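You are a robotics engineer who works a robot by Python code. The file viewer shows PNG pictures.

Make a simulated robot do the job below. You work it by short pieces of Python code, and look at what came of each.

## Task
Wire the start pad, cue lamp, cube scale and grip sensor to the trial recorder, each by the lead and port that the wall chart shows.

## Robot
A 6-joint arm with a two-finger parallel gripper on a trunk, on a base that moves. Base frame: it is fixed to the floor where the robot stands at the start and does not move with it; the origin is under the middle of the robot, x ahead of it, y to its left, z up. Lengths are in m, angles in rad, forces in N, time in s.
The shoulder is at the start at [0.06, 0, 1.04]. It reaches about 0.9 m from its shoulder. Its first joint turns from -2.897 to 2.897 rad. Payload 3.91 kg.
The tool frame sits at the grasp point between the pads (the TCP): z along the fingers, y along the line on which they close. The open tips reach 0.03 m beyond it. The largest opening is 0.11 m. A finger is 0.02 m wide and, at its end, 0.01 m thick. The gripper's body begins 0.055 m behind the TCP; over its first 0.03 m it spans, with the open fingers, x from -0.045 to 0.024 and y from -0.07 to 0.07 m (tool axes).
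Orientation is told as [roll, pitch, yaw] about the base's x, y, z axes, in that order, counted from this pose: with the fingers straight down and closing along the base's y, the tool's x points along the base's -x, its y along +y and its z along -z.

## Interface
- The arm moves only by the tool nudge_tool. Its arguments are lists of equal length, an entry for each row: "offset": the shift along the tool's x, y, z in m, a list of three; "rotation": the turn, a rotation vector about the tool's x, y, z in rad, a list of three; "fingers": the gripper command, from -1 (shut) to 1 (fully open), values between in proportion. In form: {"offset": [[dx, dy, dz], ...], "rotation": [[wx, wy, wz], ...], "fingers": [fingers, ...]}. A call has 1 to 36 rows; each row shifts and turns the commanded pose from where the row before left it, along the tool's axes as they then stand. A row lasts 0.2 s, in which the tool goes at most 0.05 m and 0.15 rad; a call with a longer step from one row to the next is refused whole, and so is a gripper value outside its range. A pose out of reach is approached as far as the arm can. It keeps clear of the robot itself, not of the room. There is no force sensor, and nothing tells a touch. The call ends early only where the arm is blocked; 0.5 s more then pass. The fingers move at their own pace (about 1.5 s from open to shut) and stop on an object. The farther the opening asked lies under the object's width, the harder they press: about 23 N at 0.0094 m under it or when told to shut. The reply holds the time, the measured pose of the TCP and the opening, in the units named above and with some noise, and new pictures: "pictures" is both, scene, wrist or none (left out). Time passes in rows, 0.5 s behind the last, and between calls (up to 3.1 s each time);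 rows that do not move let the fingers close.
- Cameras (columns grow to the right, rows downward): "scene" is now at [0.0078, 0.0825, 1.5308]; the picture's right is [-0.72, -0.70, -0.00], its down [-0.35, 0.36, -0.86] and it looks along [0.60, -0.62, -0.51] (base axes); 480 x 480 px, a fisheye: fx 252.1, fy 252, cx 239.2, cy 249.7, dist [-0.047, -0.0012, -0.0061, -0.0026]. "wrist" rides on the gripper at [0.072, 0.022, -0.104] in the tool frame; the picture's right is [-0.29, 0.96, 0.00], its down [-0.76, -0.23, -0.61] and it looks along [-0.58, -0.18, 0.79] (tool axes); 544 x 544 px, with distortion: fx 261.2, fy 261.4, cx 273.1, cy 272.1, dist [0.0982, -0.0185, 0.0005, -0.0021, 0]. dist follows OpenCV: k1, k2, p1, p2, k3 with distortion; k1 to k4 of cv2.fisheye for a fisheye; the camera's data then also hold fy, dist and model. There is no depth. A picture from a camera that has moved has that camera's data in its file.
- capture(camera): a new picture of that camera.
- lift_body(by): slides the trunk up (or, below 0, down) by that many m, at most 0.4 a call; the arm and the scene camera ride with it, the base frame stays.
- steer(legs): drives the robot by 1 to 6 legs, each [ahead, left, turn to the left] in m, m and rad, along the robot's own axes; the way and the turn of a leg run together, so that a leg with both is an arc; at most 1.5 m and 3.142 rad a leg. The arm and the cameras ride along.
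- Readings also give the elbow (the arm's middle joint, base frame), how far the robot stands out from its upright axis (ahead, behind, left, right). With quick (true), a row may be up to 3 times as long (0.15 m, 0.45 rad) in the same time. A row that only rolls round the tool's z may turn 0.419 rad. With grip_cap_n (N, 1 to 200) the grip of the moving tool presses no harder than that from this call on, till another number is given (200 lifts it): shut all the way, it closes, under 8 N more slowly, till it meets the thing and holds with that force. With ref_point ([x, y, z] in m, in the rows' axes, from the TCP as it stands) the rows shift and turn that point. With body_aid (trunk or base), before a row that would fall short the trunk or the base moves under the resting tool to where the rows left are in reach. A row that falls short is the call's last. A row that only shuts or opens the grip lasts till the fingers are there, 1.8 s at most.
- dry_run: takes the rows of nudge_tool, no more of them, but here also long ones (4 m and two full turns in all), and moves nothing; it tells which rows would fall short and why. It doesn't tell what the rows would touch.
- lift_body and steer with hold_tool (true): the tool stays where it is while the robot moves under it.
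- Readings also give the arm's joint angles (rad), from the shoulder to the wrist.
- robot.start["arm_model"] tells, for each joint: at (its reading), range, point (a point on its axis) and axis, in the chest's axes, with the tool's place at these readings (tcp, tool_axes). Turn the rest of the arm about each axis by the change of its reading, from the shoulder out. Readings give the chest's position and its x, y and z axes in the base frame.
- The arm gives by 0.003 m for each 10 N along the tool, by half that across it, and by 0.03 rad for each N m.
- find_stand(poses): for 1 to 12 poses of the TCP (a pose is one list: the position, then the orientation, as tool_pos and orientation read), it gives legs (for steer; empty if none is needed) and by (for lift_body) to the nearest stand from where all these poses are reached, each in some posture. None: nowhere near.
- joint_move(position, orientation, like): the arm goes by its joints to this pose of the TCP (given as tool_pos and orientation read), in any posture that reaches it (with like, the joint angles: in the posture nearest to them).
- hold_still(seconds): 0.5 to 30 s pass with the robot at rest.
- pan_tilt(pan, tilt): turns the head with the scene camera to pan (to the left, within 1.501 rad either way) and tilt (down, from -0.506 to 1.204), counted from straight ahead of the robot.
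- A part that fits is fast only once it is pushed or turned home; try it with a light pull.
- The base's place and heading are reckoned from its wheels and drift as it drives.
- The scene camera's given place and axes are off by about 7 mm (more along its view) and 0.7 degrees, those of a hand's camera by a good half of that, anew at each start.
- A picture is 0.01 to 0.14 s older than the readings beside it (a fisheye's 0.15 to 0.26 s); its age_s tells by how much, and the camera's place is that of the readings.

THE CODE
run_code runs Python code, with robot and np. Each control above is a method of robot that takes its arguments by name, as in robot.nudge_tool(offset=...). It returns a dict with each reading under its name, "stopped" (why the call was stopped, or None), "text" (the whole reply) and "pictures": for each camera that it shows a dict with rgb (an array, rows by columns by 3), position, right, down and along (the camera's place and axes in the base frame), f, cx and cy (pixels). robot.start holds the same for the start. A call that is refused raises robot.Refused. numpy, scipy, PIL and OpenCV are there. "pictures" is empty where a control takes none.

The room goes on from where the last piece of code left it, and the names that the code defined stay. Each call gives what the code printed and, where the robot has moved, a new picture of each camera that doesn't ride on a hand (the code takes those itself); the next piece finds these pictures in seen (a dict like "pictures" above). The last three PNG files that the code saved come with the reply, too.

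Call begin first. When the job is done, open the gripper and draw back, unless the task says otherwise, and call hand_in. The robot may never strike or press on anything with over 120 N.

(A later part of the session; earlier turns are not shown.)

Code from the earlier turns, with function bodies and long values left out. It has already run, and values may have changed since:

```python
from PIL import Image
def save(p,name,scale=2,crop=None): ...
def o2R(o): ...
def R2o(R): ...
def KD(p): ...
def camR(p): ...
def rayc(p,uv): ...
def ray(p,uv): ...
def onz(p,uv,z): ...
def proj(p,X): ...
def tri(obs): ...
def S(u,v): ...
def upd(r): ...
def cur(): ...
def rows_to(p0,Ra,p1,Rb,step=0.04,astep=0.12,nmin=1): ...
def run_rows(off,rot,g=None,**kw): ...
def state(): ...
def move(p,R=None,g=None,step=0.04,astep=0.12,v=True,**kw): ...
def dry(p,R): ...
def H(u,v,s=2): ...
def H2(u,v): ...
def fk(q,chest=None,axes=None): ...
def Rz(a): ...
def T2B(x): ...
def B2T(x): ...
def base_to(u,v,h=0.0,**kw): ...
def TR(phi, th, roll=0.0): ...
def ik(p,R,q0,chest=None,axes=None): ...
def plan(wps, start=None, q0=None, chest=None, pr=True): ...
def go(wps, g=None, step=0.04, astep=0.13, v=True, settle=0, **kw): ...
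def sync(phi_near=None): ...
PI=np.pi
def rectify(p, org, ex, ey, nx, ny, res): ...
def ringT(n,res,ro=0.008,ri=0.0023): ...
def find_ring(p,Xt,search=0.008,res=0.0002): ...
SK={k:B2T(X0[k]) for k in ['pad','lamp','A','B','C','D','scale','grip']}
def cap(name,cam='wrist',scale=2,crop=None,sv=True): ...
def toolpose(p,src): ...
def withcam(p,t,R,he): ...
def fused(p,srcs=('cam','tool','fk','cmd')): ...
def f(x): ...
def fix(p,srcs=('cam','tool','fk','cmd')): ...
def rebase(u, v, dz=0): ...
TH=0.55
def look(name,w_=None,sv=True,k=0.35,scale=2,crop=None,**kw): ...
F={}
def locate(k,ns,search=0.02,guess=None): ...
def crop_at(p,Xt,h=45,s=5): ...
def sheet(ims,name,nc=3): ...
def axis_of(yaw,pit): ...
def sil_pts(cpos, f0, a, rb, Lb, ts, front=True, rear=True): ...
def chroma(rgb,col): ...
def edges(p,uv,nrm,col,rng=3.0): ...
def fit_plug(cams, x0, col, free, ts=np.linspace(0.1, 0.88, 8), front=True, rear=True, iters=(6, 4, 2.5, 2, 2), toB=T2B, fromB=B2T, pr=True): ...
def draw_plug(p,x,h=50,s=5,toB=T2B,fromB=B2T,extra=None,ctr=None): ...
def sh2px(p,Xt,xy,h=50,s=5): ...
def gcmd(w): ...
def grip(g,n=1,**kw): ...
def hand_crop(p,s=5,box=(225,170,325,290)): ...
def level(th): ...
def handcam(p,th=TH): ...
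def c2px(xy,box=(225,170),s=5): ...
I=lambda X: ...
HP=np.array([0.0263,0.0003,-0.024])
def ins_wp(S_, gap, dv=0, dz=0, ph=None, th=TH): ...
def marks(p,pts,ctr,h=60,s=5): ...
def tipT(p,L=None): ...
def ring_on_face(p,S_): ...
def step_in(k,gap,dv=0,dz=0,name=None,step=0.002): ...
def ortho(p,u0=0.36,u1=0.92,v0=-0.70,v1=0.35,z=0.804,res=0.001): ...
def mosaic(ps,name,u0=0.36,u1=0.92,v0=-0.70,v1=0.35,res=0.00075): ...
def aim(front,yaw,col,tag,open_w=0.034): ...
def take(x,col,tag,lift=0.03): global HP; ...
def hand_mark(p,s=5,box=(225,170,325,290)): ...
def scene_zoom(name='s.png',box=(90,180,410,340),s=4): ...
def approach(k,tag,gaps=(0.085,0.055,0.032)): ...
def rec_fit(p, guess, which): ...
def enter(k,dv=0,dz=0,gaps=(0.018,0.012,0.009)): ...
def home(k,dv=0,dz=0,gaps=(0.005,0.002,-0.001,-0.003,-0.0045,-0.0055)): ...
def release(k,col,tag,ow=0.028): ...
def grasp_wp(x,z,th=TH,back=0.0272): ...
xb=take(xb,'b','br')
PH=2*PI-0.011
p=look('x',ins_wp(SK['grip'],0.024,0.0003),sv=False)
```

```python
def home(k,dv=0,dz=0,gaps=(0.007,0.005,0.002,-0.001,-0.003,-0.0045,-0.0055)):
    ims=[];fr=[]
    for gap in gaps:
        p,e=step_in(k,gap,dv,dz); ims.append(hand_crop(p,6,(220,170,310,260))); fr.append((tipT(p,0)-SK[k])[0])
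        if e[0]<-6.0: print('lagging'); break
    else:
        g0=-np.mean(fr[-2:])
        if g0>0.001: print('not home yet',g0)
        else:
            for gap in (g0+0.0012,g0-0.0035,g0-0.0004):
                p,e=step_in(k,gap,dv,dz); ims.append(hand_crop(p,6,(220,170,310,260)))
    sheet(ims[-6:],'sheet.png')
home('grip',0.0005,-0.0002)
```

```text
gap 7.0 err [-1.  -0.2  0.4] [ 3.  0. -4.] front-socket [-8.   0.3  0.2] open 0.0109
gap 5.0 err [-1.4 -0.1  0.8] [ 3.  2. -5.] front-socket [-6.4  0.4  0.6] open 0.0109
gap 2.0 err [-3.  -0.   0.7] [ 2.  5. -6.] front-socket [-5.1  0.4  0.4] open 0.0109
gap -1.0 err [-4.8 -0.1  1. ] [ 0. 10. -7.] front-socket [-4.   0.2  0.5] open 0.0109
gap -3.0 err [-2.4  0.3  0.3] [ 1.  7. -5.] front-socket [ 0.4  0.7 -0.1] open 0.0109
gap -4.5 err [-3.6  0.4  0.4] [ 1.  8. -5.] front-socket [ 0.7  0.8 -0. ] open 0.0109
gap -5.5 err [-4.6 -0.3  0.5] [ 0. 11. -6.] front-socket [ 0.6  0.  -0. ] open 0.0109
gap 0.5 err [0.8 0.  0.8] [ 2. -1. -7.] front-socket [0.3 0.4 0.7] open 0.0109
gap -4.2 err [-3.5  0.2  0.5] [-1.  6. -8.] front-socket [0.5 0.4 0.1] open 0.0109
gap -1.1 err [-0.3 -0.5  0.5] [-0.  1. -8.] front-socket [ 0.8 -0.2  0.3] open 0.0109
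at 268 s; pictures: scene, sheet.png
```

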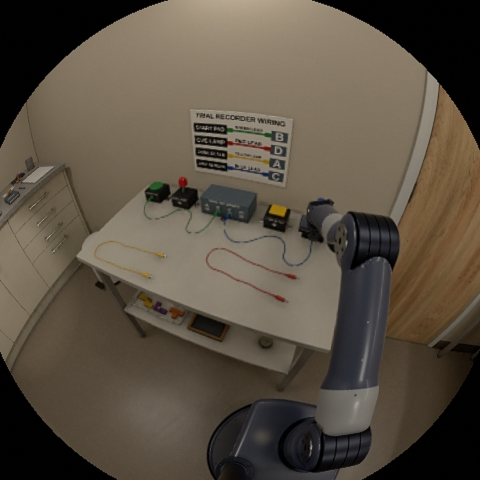

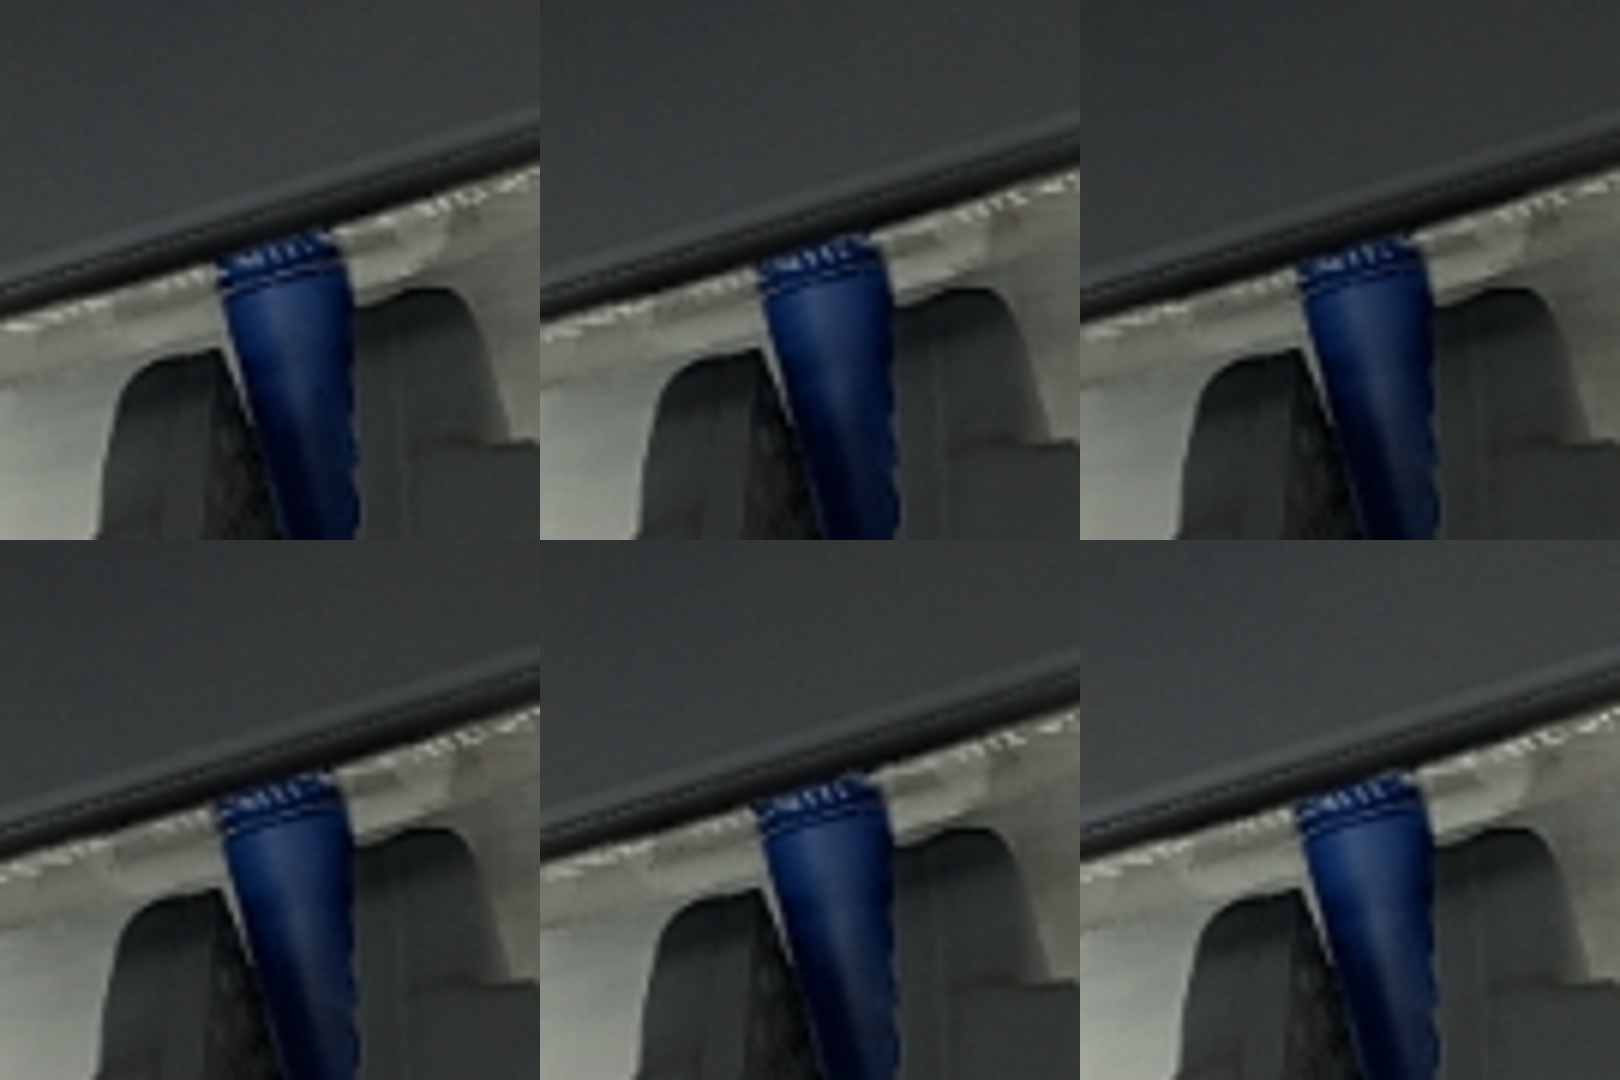

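```python
release('grip','b','br')
go([(0.64,-0.55,1.0,2*PI-0.4,0.4),(0.55,-0.62,1.02,PI+0.5,0.0)],g=1.0)
rebase(0.035,-0.18)
upd(robot.pan_tilt(pan=0.0,tilt=0.8))
vs=[(0.66,0.0,0.96,PI,-0.3),(0.72,0.05,0.90,PI,-0.55),(0.70,-0.06,0.93,PI,-0.5)]
plan(vs)
for i,w_ in enumerate(vs): look('d%d'%i,w_,sv=(i==1))
X=locate('lamp',['d0','d1','d2']); locate('A',['d0','d1','d2'])
if X is not None: SK['lamp']=X
ps=[look('v%d'%i,w_,sv=False) for i,w_ in enumerate([(0.60,-0.15,1.04,PI,0.05),(0.60,-0.42,1.04,PI,0.05)])]
mosaic(ps,'map.png')
```

```text
opening 0.028
t 270.6 cmd [ 0.7448 -0.5447  0.9142  6.2722  0.55  ] err mm [-0.5 -0.3  0.1] mrad [1. 1. 2.] open 0.028 q [-0.269, 0.85, 0.0, 1.098, -0.227, 0.675, -2.728]
plug [ 0.8111 -0.5453  0.8306  6.2589  0.      0.0061  0.0273] rms 0.12 n 20
plug front minus socket, mm [0.1 0.1 0. ]
t 275.5 cmd [ 0.55   -0.62    1.02    3.6416  0.    ] err mm [-1.7  0.3  0.9] mrad [-3.  2. -6.] open 0.1098 q [-0.159, 0.443, 0.0, 1.323, -0.002, 1.375, -0.34]
t 278.7 pos [0.5135, -0.2206, 1.0203] ori [-0.001, 0.002, 0.288] open 0.1098 q [-0.159, 0.445, 0.0, 1.321, -0.002, 1.377, -0.342] base [0.0004, -0.1846, -0.215] chest z 0.9787
base in table frame [ 0.0377 -0.1807  0.    ] -0.01150000000000001
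sync [ 0.5476 -0.1124  1.0203  3.6331  0.002 ]
[ 0.66    0.      0.96    3.1416 -0.3   ] q [-0.36  0.71  0.    1.13 -0.12  1.02  0.39] margin 0.73 err 0.0000 minq5 1.02
[ 0.72    0.05    0.9     3.1416 -0.55  ] q [-0.43  0.89  0.    1.08 -0.34  0.69  0.63] margin 1.04 err 0.0000 minq5 0.69
[ 0.7    -0.06    0.93    3.1416 -0.5   ] q [-0.24  0.73  0.    1.25 -0.17  0.68  0.34] margin 1.11 err 0.0000 minq5 0.68
t 282.1 cmd [ 0.66    0.      0.96    3.1416 -0.3   ] err mm [ 2.  -0.7  1.7] mrad [-2. -3. -0.] open 0.1098 q [-0.354, 0.71, 0.0, 1.127, -0.119, 1.021, 0.389]
t 283.4 cmd [ 0.72    0.05    0.9     3.1416 -0.55  ] err mm [0.4 0.  0.6] mrad [-3.  3. -3.] open 0.1098 q [-0.431, 0.888, 0.0, 1.073, -0.337, 0.702, 0.627]
t 284.7 cmd [ 0.7    -0.06    0.93    3.1416 -0.5   ] err mm [-0.2 -0.6 -0.4] mrad [ 2. -2.  1.] open 0.1098 q [-0.244, 0.726, 0.0, 1.257, -0.175, 0.675, 0.342]
lamp [0.8203 0.023  0.8291] n 2 [[-0.0, -0.0], [0.0, 0.0]]
A [ 0.8172 -0.112   0.8298] n 3 [[0.1, -0.1], [0.1, 0.2], [-0.1, 0.0]]
t 286.4 cmd [ 0.6    -0.15    1.04    3.1416  0.05  ] err mm [ 0.1 -0.8  1.2] mrad [1. 0. 3.] open 0.1098 q [-0.066, 0.593, 0.0, 1.044, 0.005, 1.553, 0.051]
t 289.2 cmd [ 0.6    -0.42    1.04    3.1416  0.05  ] err mm [0.7 0.8 0.5] mrad [1. 0. 3.] open 0.1098 q [0.429, 0.757, 0.0, 0.78, -0.019, 1.649, -0.443]
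at 289 s; pictures: scene, bro.png, d1.png, map.png
```

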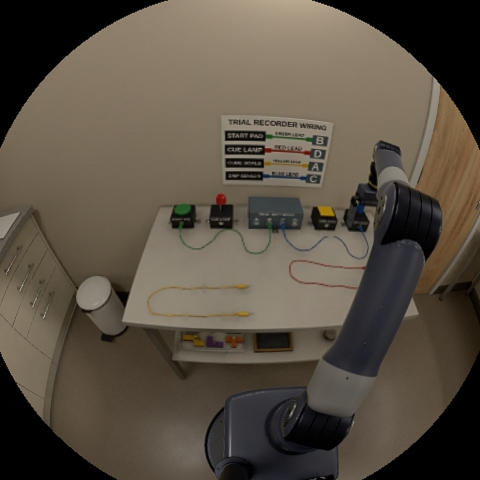

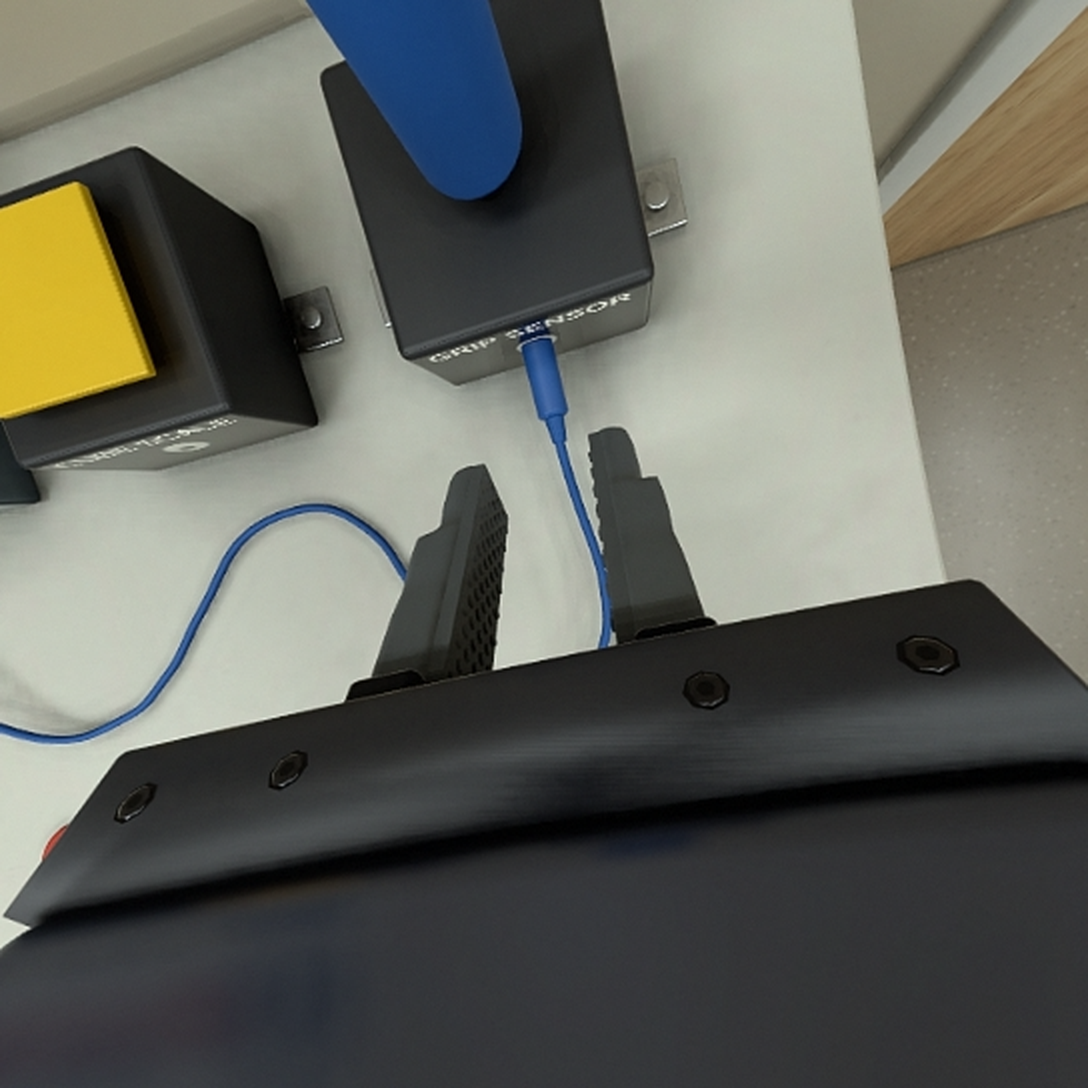

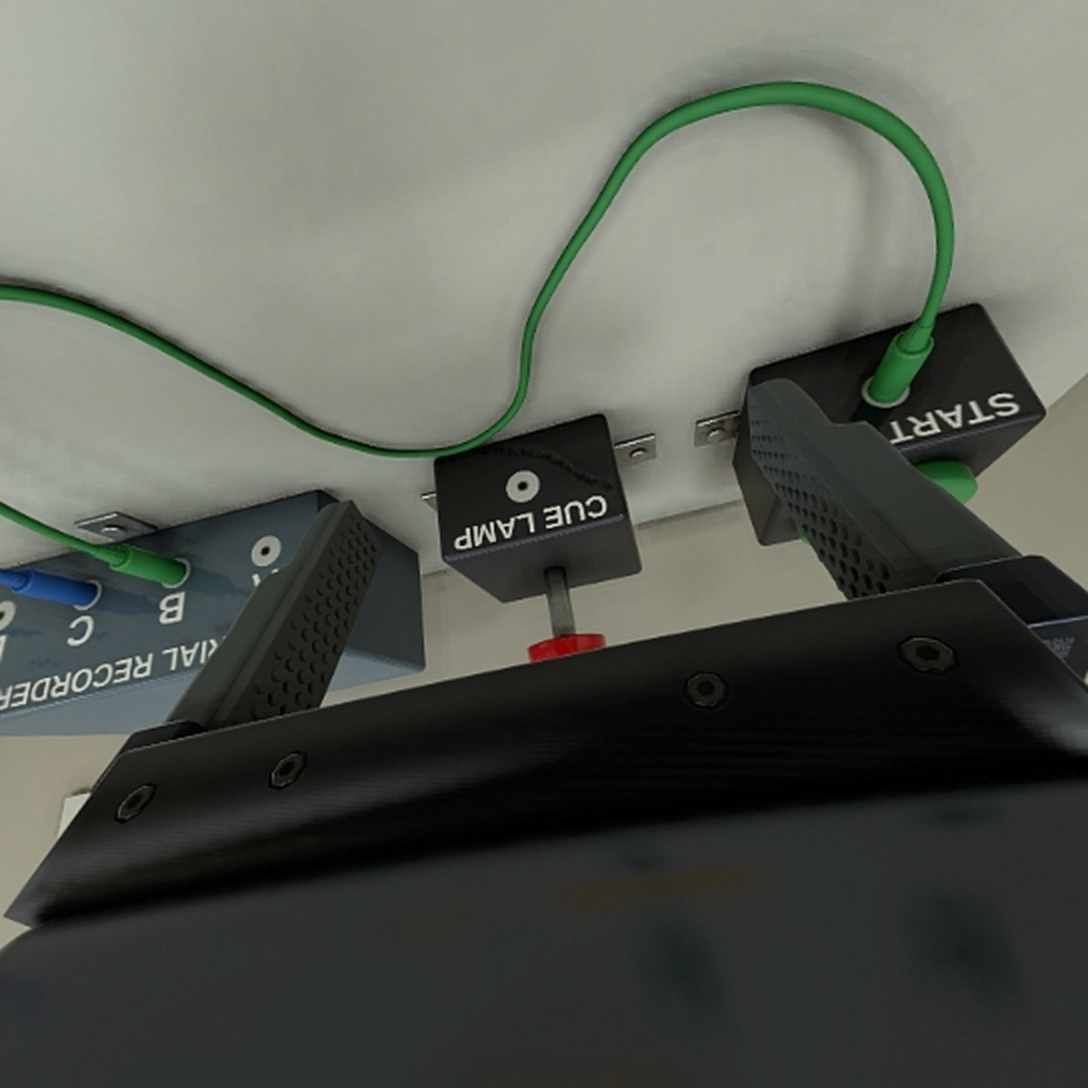

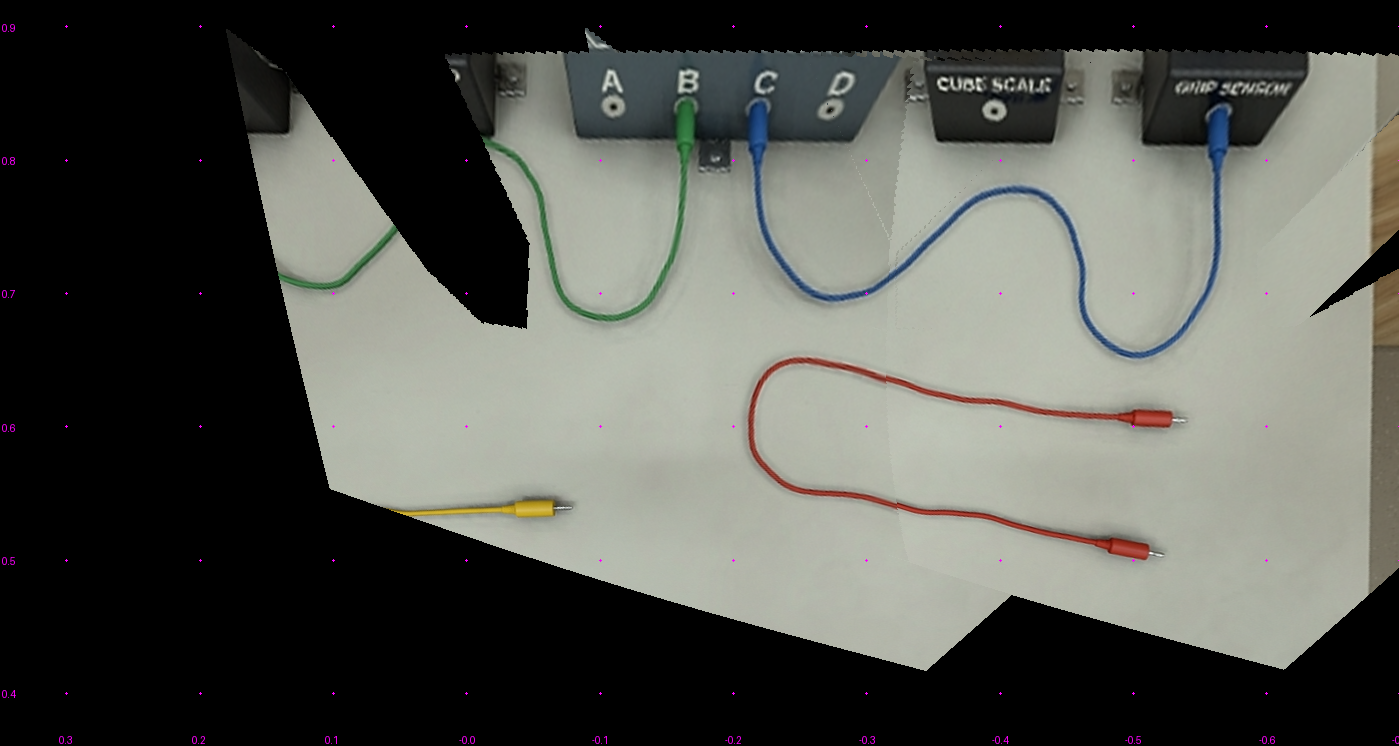

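```python
for n in ['d0','d2','v0']: print(n,rec_fit(F[n],np.array([0.8172,-0.112,0.8303]),'A'))
SK['lamp']=np.array([0.8195,0.0232,0.8305])
PH=2*PI-0.018
print(plan([(0.60,-0.48,0.97,4.2,0.3),(0.607,-0.502,0.9,4.68,TH),(0.607,-0.502,0.83,4.68,TH),(0.61,-0.47,0.95,4.8,TH),(0.66,-0.30,1.02,5.8,TH),(0.68,-0.12,1.02,6.6,TH),(0.68,0.06,0.95,6.6,TH),(0.71,0.023,0.87,PH,TH),(0.80,0.023,0.855,PH,TH)]))
go((0.60,-0.48,0.97,4.2,0.3))
xr=aim((0.606,-0.529),4.68,'r','rf')
```

```text
d0 (array([ 0.816 , -0.1115,  0.8308, -0.0107]), np.float64(0.15), 2)
d2 (array([ 0.8159, -0.1114,  0.8306, -0.0106]), np.float64(0.14), 2)
v0 (array([ 0.8153, -0.1119,  0.8308, -0.0102]), np.float64(0.13), 2)
[ 0.6  -0.48  0.97  4.2   0.3 ] q [ 0.43  0.85  0.    0.85 -0.3   1.47 -1.46] margin 0.34 err 0.0000 minq5 1.47
[ 0.607 -0.502  0.9    4.68   0.55 ] q [ 0.39  0.86  0.    1.12 -0.6   1.03 -1.65] margin 0.66 err 0.0000 minq5 1.03
[ 0.607 -0.502  0.83   4.68   0.55 ] q [ 0.39  0.97  0.    1.16 -0.66  0.91 -1.55] margin 1.04 err 0.0000 minq5 0.91
[ 0.61 -0.47  0.95  4.8   0.55] q [ 0.34  0.75  0.    1.16 -0.57  1.05 -1.77] margin 0.95 err 0.0000 minq5 0.95
[ 0.66 -0.3   1.02  5.8   0.55] q [ 0.14  0.51  0.    1.32 -0.24  0.8  -2.69] margin 0.31 err 0.0000 minq5 0.80
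[ 0.68 -0.12  1.02  6.6   0.55] q [-0.07  0.53  0.    1.29  0.19  0.8  -3.5 ] margin -0.50 err 0.0000 minq5 0.75
[0.68 0.06 0.95 6.6  0.55] q [-0.42  0.71  0.    1.22 -0.08  0.66 -3.  ] margin -0.38 err 0.0000 minq5 0.66
[0.71   0.023  0.87   6.2652 0.55  ] q [-0.4   0.88  0.    1.19 -0.38  0.59 -2.47] margin 0.26 err 0.0000 minq5 0.59
[0.8    0.023  0.855  6.2652 0.55  ] q [-0.35  1.12  0.    0.76 -0.27  0.75 -2.64] margin 0.36 err 0.0000 minq5 0.66
False
t 291.4 cmd [ 0.6  -0.48  0.97  4.2   0.3 ] err mm [-0.6 -0.5 -0.9] mrad [-0.  1. -4.] open 0.1098 q [0.426, 0.859, 0.0, 0.845, -0.3, 1.468, -1.457]
t 293.0 cmd [ 0.6069 -0.5018  0.9     4.68    0.55  ] err mm [-0.6 -0.3  0.1] mrad [ 2. -0. -4.] open 0.0536 q [0.387, 0.866, 0.0, 1.115, -0.602, 1.031, -1.653]
plug [ 0.6051 -0.5257  0.807   4.6684  0.      0.0061  0.0273] rms 0.12 n 24
t 294.1 cmd [ 0.6063 -0.4986  0.85    4.6684  0.55  ] err mm [-1.9 -0.5 -2. ] mrad [ 3. -0. -0.] open 0.0338 q [0.382, 0.942, 0.0, 1.148, -0.642, 0.955, -1.566]
plug [ 0.6046 -0.5257  0.807   4.6696  0.      0.0061  0.0273] rms 0.19 n 24
at 294 s; pictures: scene, rfb.png, sheet.png
```

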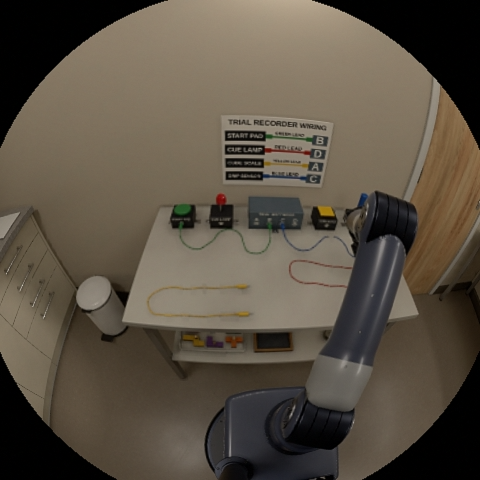

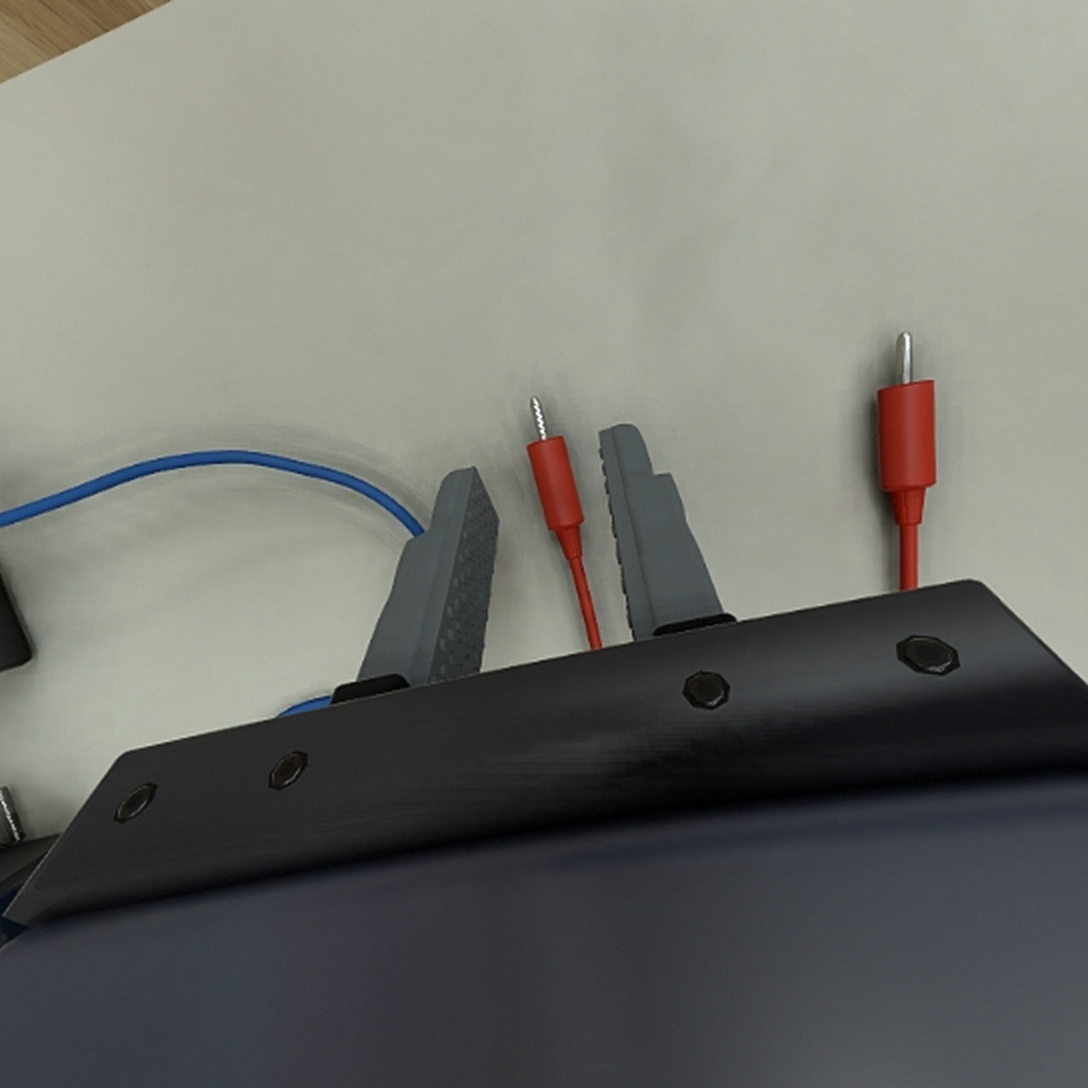

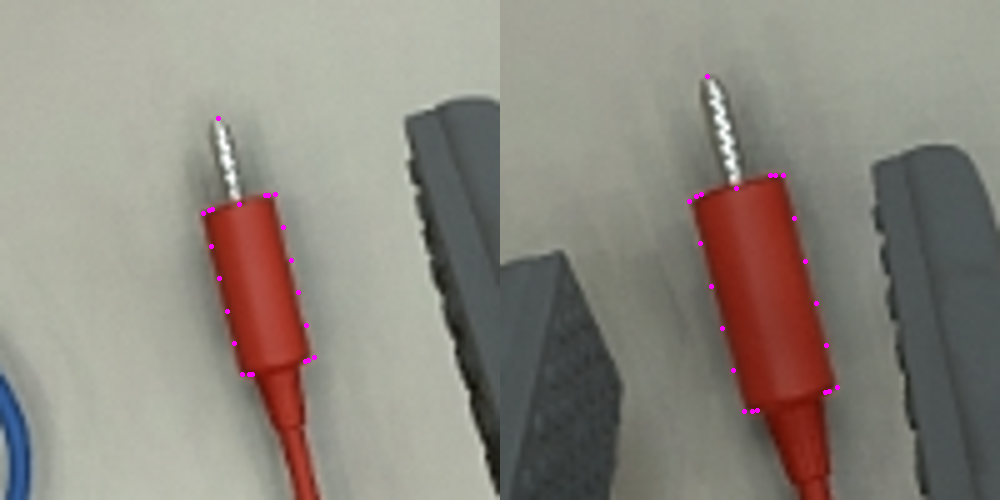

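```python
xr=take(xr,'r','rf'); HP[1]=0.0001
PH=2*PI-0.012
wps=[(0.61,-0.47,0.95,4.85,TH),(0.66,-0.32,1.02,5.75,TH),(0.68,-0.12,1.02,6.05,TH),(0.68,0.05,0.96,6.4,TH),(0.71,0.023,0.89,PH,TH)]
print(plan(wps))
```

```text
t 296.1 cmd [ 0.606  -0.4984  0.8309  4.6701  0.55  ] err mm [-0.1 -0.   0.8] mrad [ 3. -0. -2.] open 0.0338 q [0.38, 0.972, 0.0, 1.152, -0.658, 0.929, -1.539]
opening 0.0113
plug [ 0.027  -0.0004 -0.0239  0.0012  0.      0.0061  0.0273] rms 0.26 n 24
z [0.831  0.8309 0.8309] HP [ 0.027   0.0003 -0.0239]
t 298.6 cmd [ 0.606  -0.4984  0.8609  4.6701  0.55  ] err mm [0.9 0.3 1. ] mrad [-8.  2. -2.] open 0.0113 q [0.379, 0.923, 0.0, 1.145, -0.644, 0.974, -1.573]
[ 0.61 -0.47  0.95  4.85  0.55] q [ 0.34  0.73  0.    1.19 -0.57  1.02 -1.81] margin 0.99 err 0.0000 minq5 0.99
[ 0.66 -0.32  1.02  5.75  0.55] q [ 0.17  0.52  0.    1.3  -0.25  0.81 -2.67] margin 0.34 err 0.0000 minq5 0.81
[ 0.68 -0.12  1.02  6.05  0.55] q [-0.19  0.54  0.    1.27 -0.28  0.83 -2.59] margin 0.35 err 0.0000 minq5 0.81
[0.68 0.05 0.96 6.4  0.55] q [-0.44  0.7   0.    1.21 -0.25  0.72 -2.68] margin 0.32 err 0.0000 minq5 0.72
[0.71   0.023  0.89   6.2712 0.55  ] q [-0.4   0.85  0.    1.18 -0.35  0.63 -2.51] margin 0.40 err 0.0000 minq5 0.63
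True
at 299 s; pictures: scene, sheet.png
```

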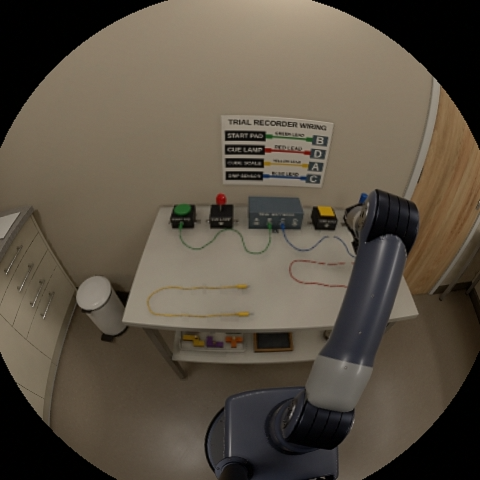

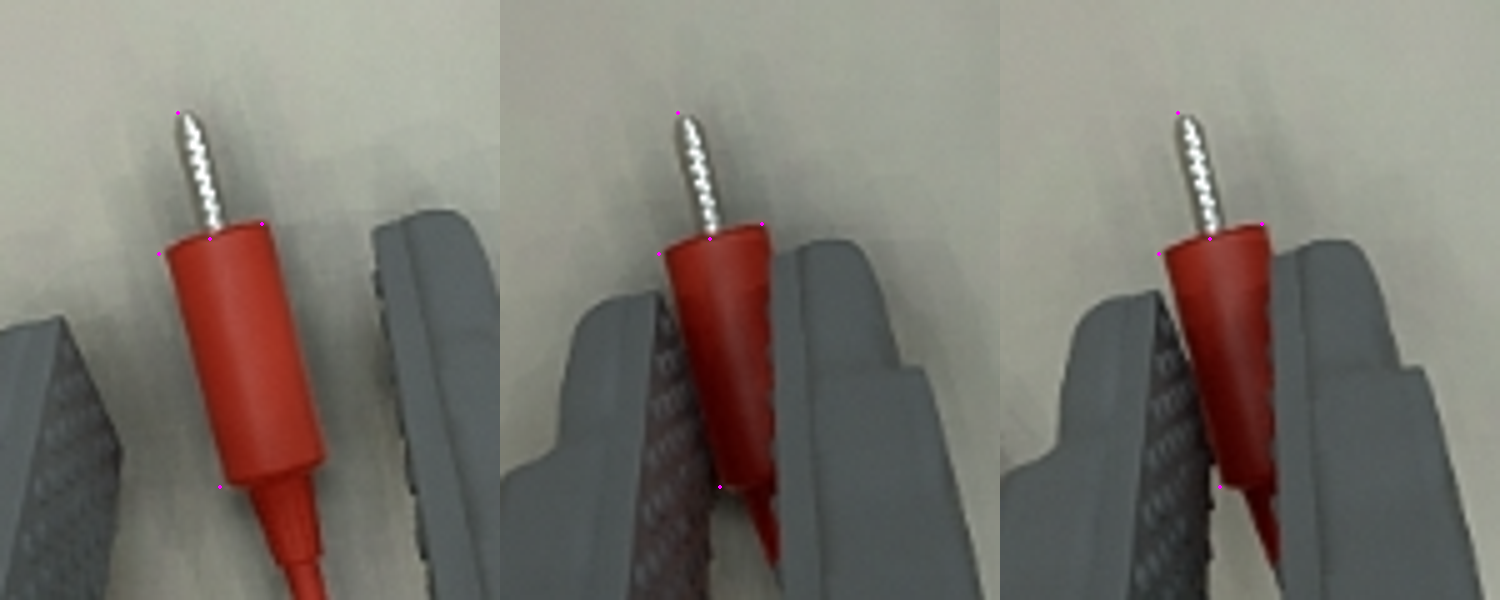

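```python
HP[1]=-0.0004
go(wps[:2],step=0.025,astep=0.1); a=robot.capture(camera='scene')['pictures']['scene']
go(wps[2:3],step=0.025,astep=0.1); b=robot.capture(camera='scene')['pictures']['scene']
go(wps[3:4],step=0.025,astep=0.1); c=robot.capture(camera='scene')['pictures']['scene']
sheet([Image.fromarray(q['rgb']).crop((120,150,430,340)).resize((930,570),Image.LANCZOS) for q in (a,b,c)],'s.png',2)
```

```text
t 302.0 cmd [ 0.66 -0.32  1.02  5.75  0.55] err mm [-0.6  1.8  0.6] mrad [ 1. -1.  2.] open 0.0113 q [0.168, 0.529, 0.0, 1.295, -0.25, 0.812, -2.663]
t 304.8 cmd [ 0.68 -0.12  1.02  6.05  0.55] err mm [-0.9  0.7 -0.2] mrad [-2. -2. -2.] open 0.0113 q [-0.188, 0.55, 0.0, 1.267, -0.29, 0.834, -2.588]
t 306.9 cmd [0.68 0.05 0.96 6.4  0.55] err mm [-1.  -1.1 -1.2] mrad [3. 0. 2.] open 0.0113 q [-0.438, 0.705, 0.0, 1.21, -0.241, 0.709, -2.691]
at 307 s; pictures: scene, s.png
```

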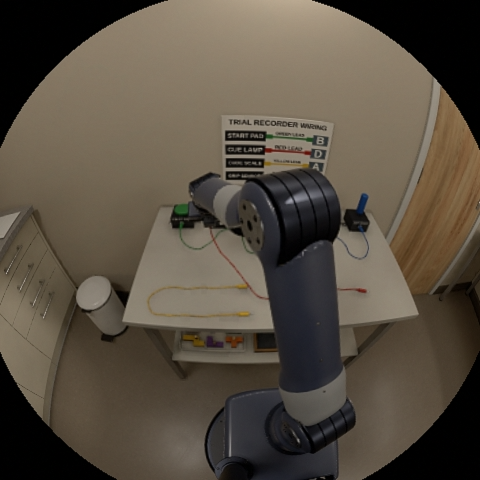

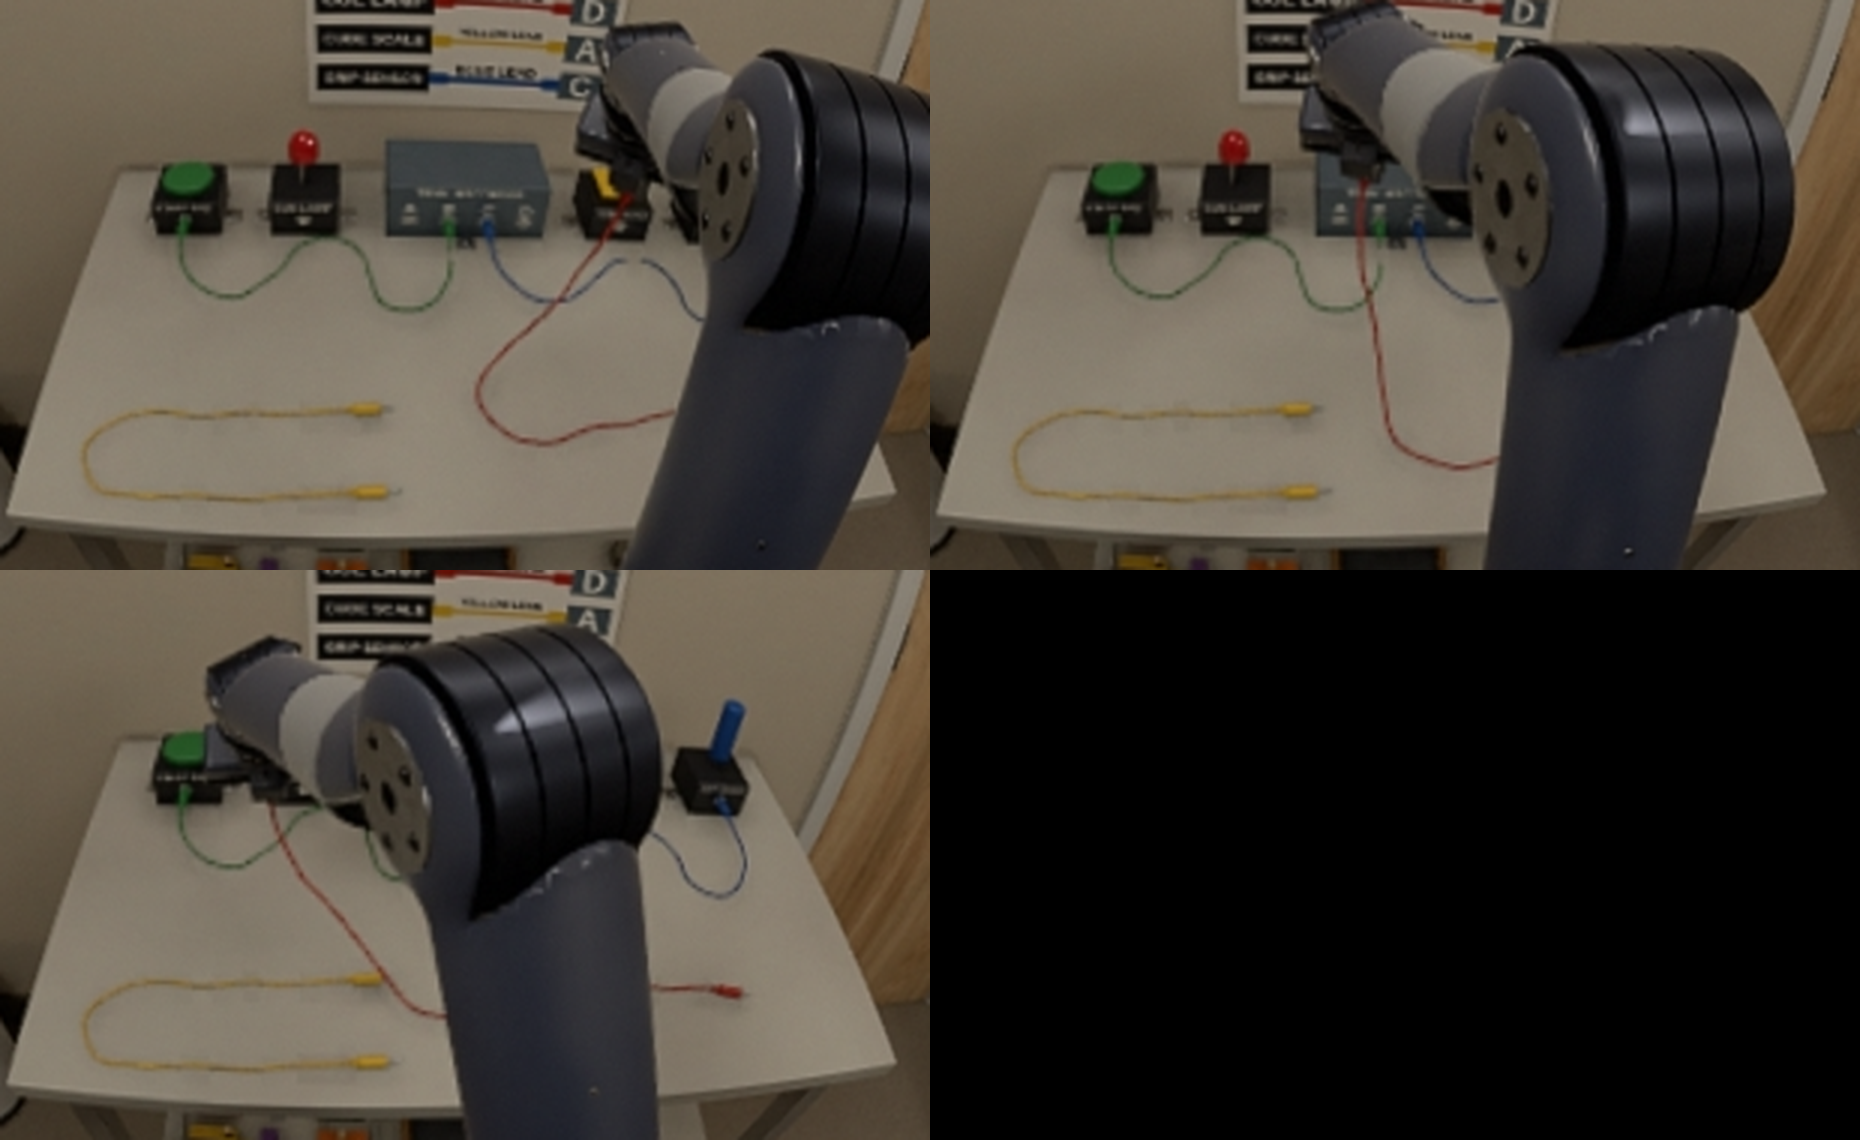

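```python
go([(0.725,0.023,0.92,PH,TH)],step=0.025,astep=0.1)
approach('lamp','rf',gaps=(0.066,0.05,0.032))
hand_mark(F['rfn2'],7,(235,180,305,285)).save('hm.png')
```

```text
t 308.3 cmd [0.725  0.023  0.92   6.2712 0.55  ] err mm [-2.2 -0.7 -1.6] mrad [-3.  2.  2.] open 0.0113 q [-0.386, 0.848, 0.0, 1.091, -0.307, 0.712, -2.574]
t 309.8 cmd [0.7265 0.0247 0.8544 6.2712 0.55  ] err mm [-0.1 -1.4 -0.2] mrad [-3.  2.  2.] open 0.0113 q [-0.386, 0.946, 0.0, 1.126, -0.363, 0.585, -2.505]
ring [0.8184 0.0244 0.8305] 0.96 tip [0.7673 0.0231 0.8297]
t 310.8 cmd [0.7414 0.0258 0.8544 6.2712 0.55  ] err mm [-1.  -0.1 -0.5] mrad [-5. -2.  1.] open 0.0113 q [-0.38, 0.979, 0.0, 1.058, -0.349, 0.613, -2.527]
ring [0.8174 0.0243 0.8305] 0.96 tip [0.7819 0.0251 0.83  ]
t 311.7 cmd [0.7587 0.0254 0.8544 6.2712 0.55  ] err mm [ 0.1 -1.  -0.4] mrad [-5. -2.  1.] open 0.0113 q [-0.368, 1.019, 0.0, 0.979, -0.323, 0.648, -2.567]
ring [0.8177 0.024  0.8305] 0.93 tip [0.7993 0.0238 0.8299]
tri [0.8165 0.0238 0.8333]
socket lamp [0.8177 0.0242 0.8305]
at 312 s; pictures: scene, rfn1.png, sheet.png, hm.png
```

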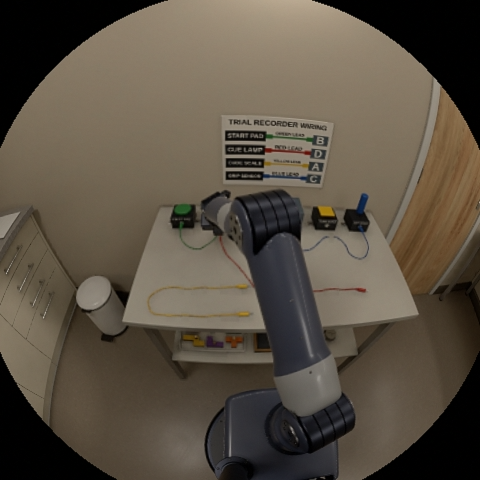

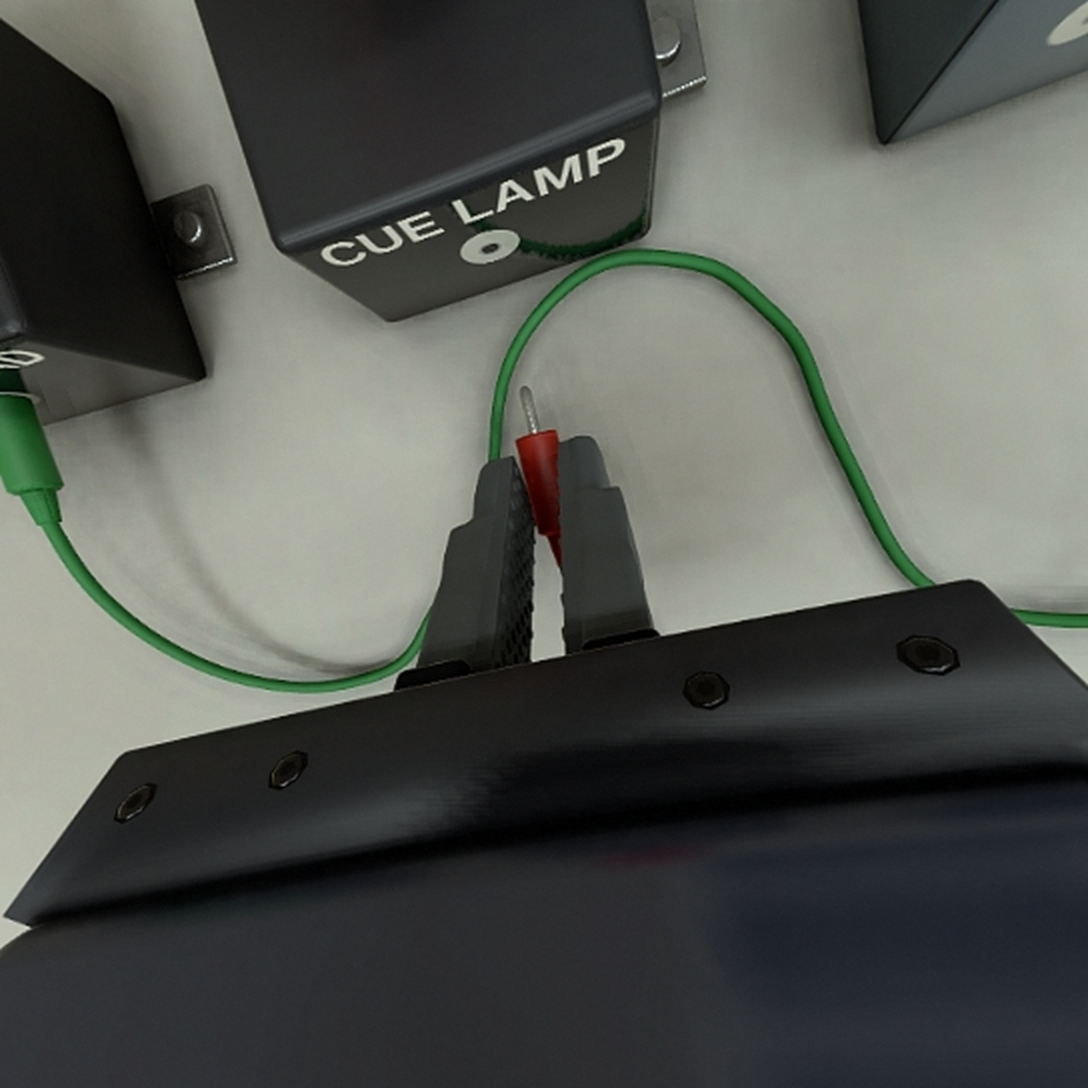

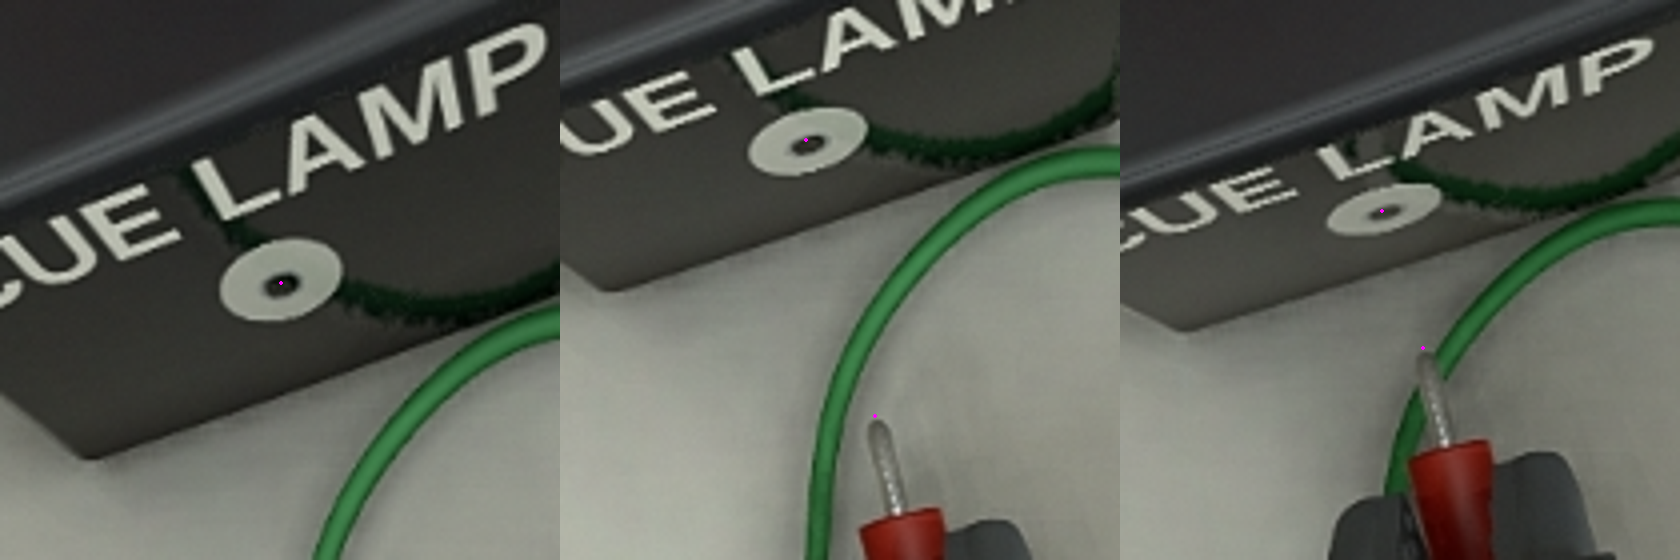

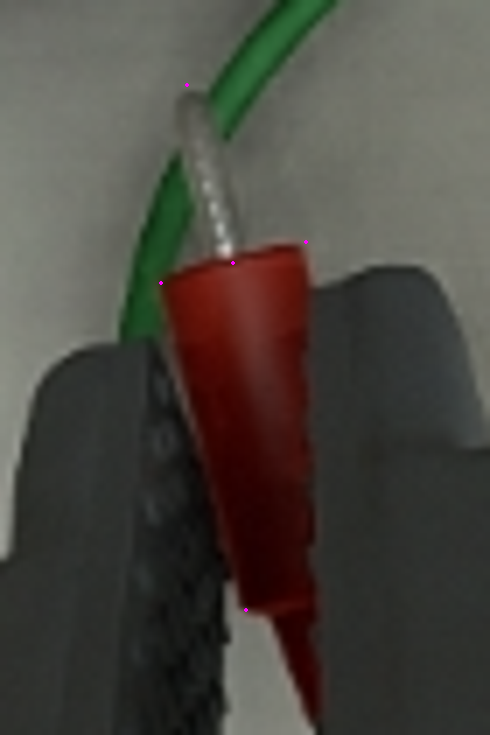

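```python
SK['lamp']=np.array([0.8177,0.0241,0.8306])
p=look('x',ins_wp(SK['lamp'],0.024,0.0001),sv=False); print(ring_on_face(p,SK['lamp']),tipT(p))
enter('lamp',0.0001,0.0002)
```

```text
t 312.6 cmd [0.7667 0.0252 0.8545 6.2712 0.55  ] err mm [ 0.6  0.9 -0.5] mrad [ 4. -2.  3.] open 0.0113 q [-0.361, 1.04, 0.0, 0.937, -0.298, 0.661, -2.592]
(array([0.8179, 0.0247, 0.8306]), 0.9064930081367493) [0.808 0.025 0.83 ]
gap 18.0 err [-0.7 -0.8 -0.6] [ 4. -2.  1.] front-socket [-18.7  -0.3  -0.4] open 0.0113
gap 12.0 err [-0.5 -0.5 -0. ] [ 4. -2.  3.] front-socket [-12.5  -0.    0.2] open 0.0113
gap 9.0 err [-1.3 -0.9  0.8] [ 3. -1.  2.] front-socket [-10.3  -0.5   1. ] open 0.0113
at 316 s; pictures: scene, sheet.png
```

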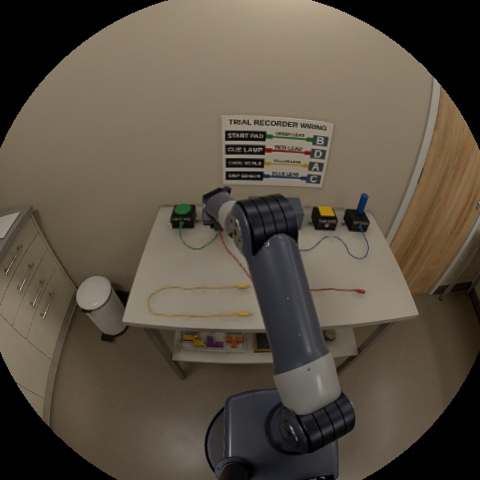

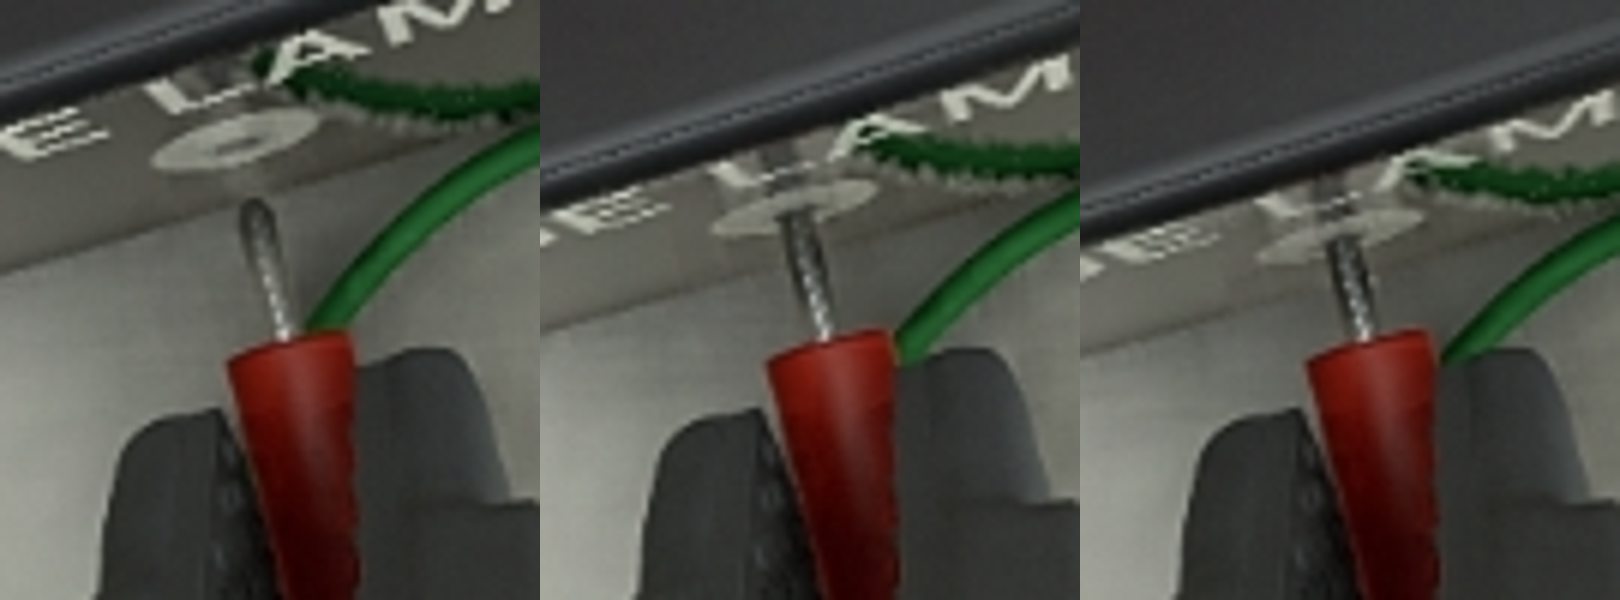

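```python
home('lamp',0.0001,0.0002)
```

```text
gap 7.0 err [-1.7 -0.6  1.5] [ 2.  4. -1.] front-socket [-8.8 -0.4  1.5] open 0.0113
gap 5.0 err [-1.5 -0.3  0.4] [2. 4. 0.] front-socket [-6.6 -0.1  0.5] open 0.0113
gap 2.0 err [-3.4 -0.5  0.5] [4. 5. 0.] front-socket [-5.6 -0.3  0.6] open 0.0113
gap -1.0 err [-4.9 -0.7  0.5] [ 2. 11.  1.] front-socket [-4.1 -0.6  0.4] open 0.0113
gap -3.0 err [-3.5 -1.5  0. ] [ 1.  8. -3.] front-socket [-0.7 -1.5 -0. ] open 0.0113
gap -4.5 err [-3.9 -0.6  0.3] [1. 9. 0.] front-socket [ 0.3 -0.6  0.3] open 0.0113
gap -5.5 err [-4.7 -0.4  0.9] [ 2. 12.  2.] front-socket [ 0.5 -0.3  0.8] open 0.0113
gap 0.8 err [ 1.3 -1.1  0.2] [ 3. -3.  1.] front-socket [ 0.6 -0.9  0.5] open 0.0113
gap -3.9 err [-3.2 -0.9  0.8] [1. 8. 1.] front-socket [ 0.6 -0.8  0.8] open 0.0113
gap -0.8 err [-0.2 -0.3  0.7] [ 1.  4. -0.] front-socket [ 0.5 -0.2  0.8] open 0.0113
at 325 s; pictures: scene, sheet.png
```

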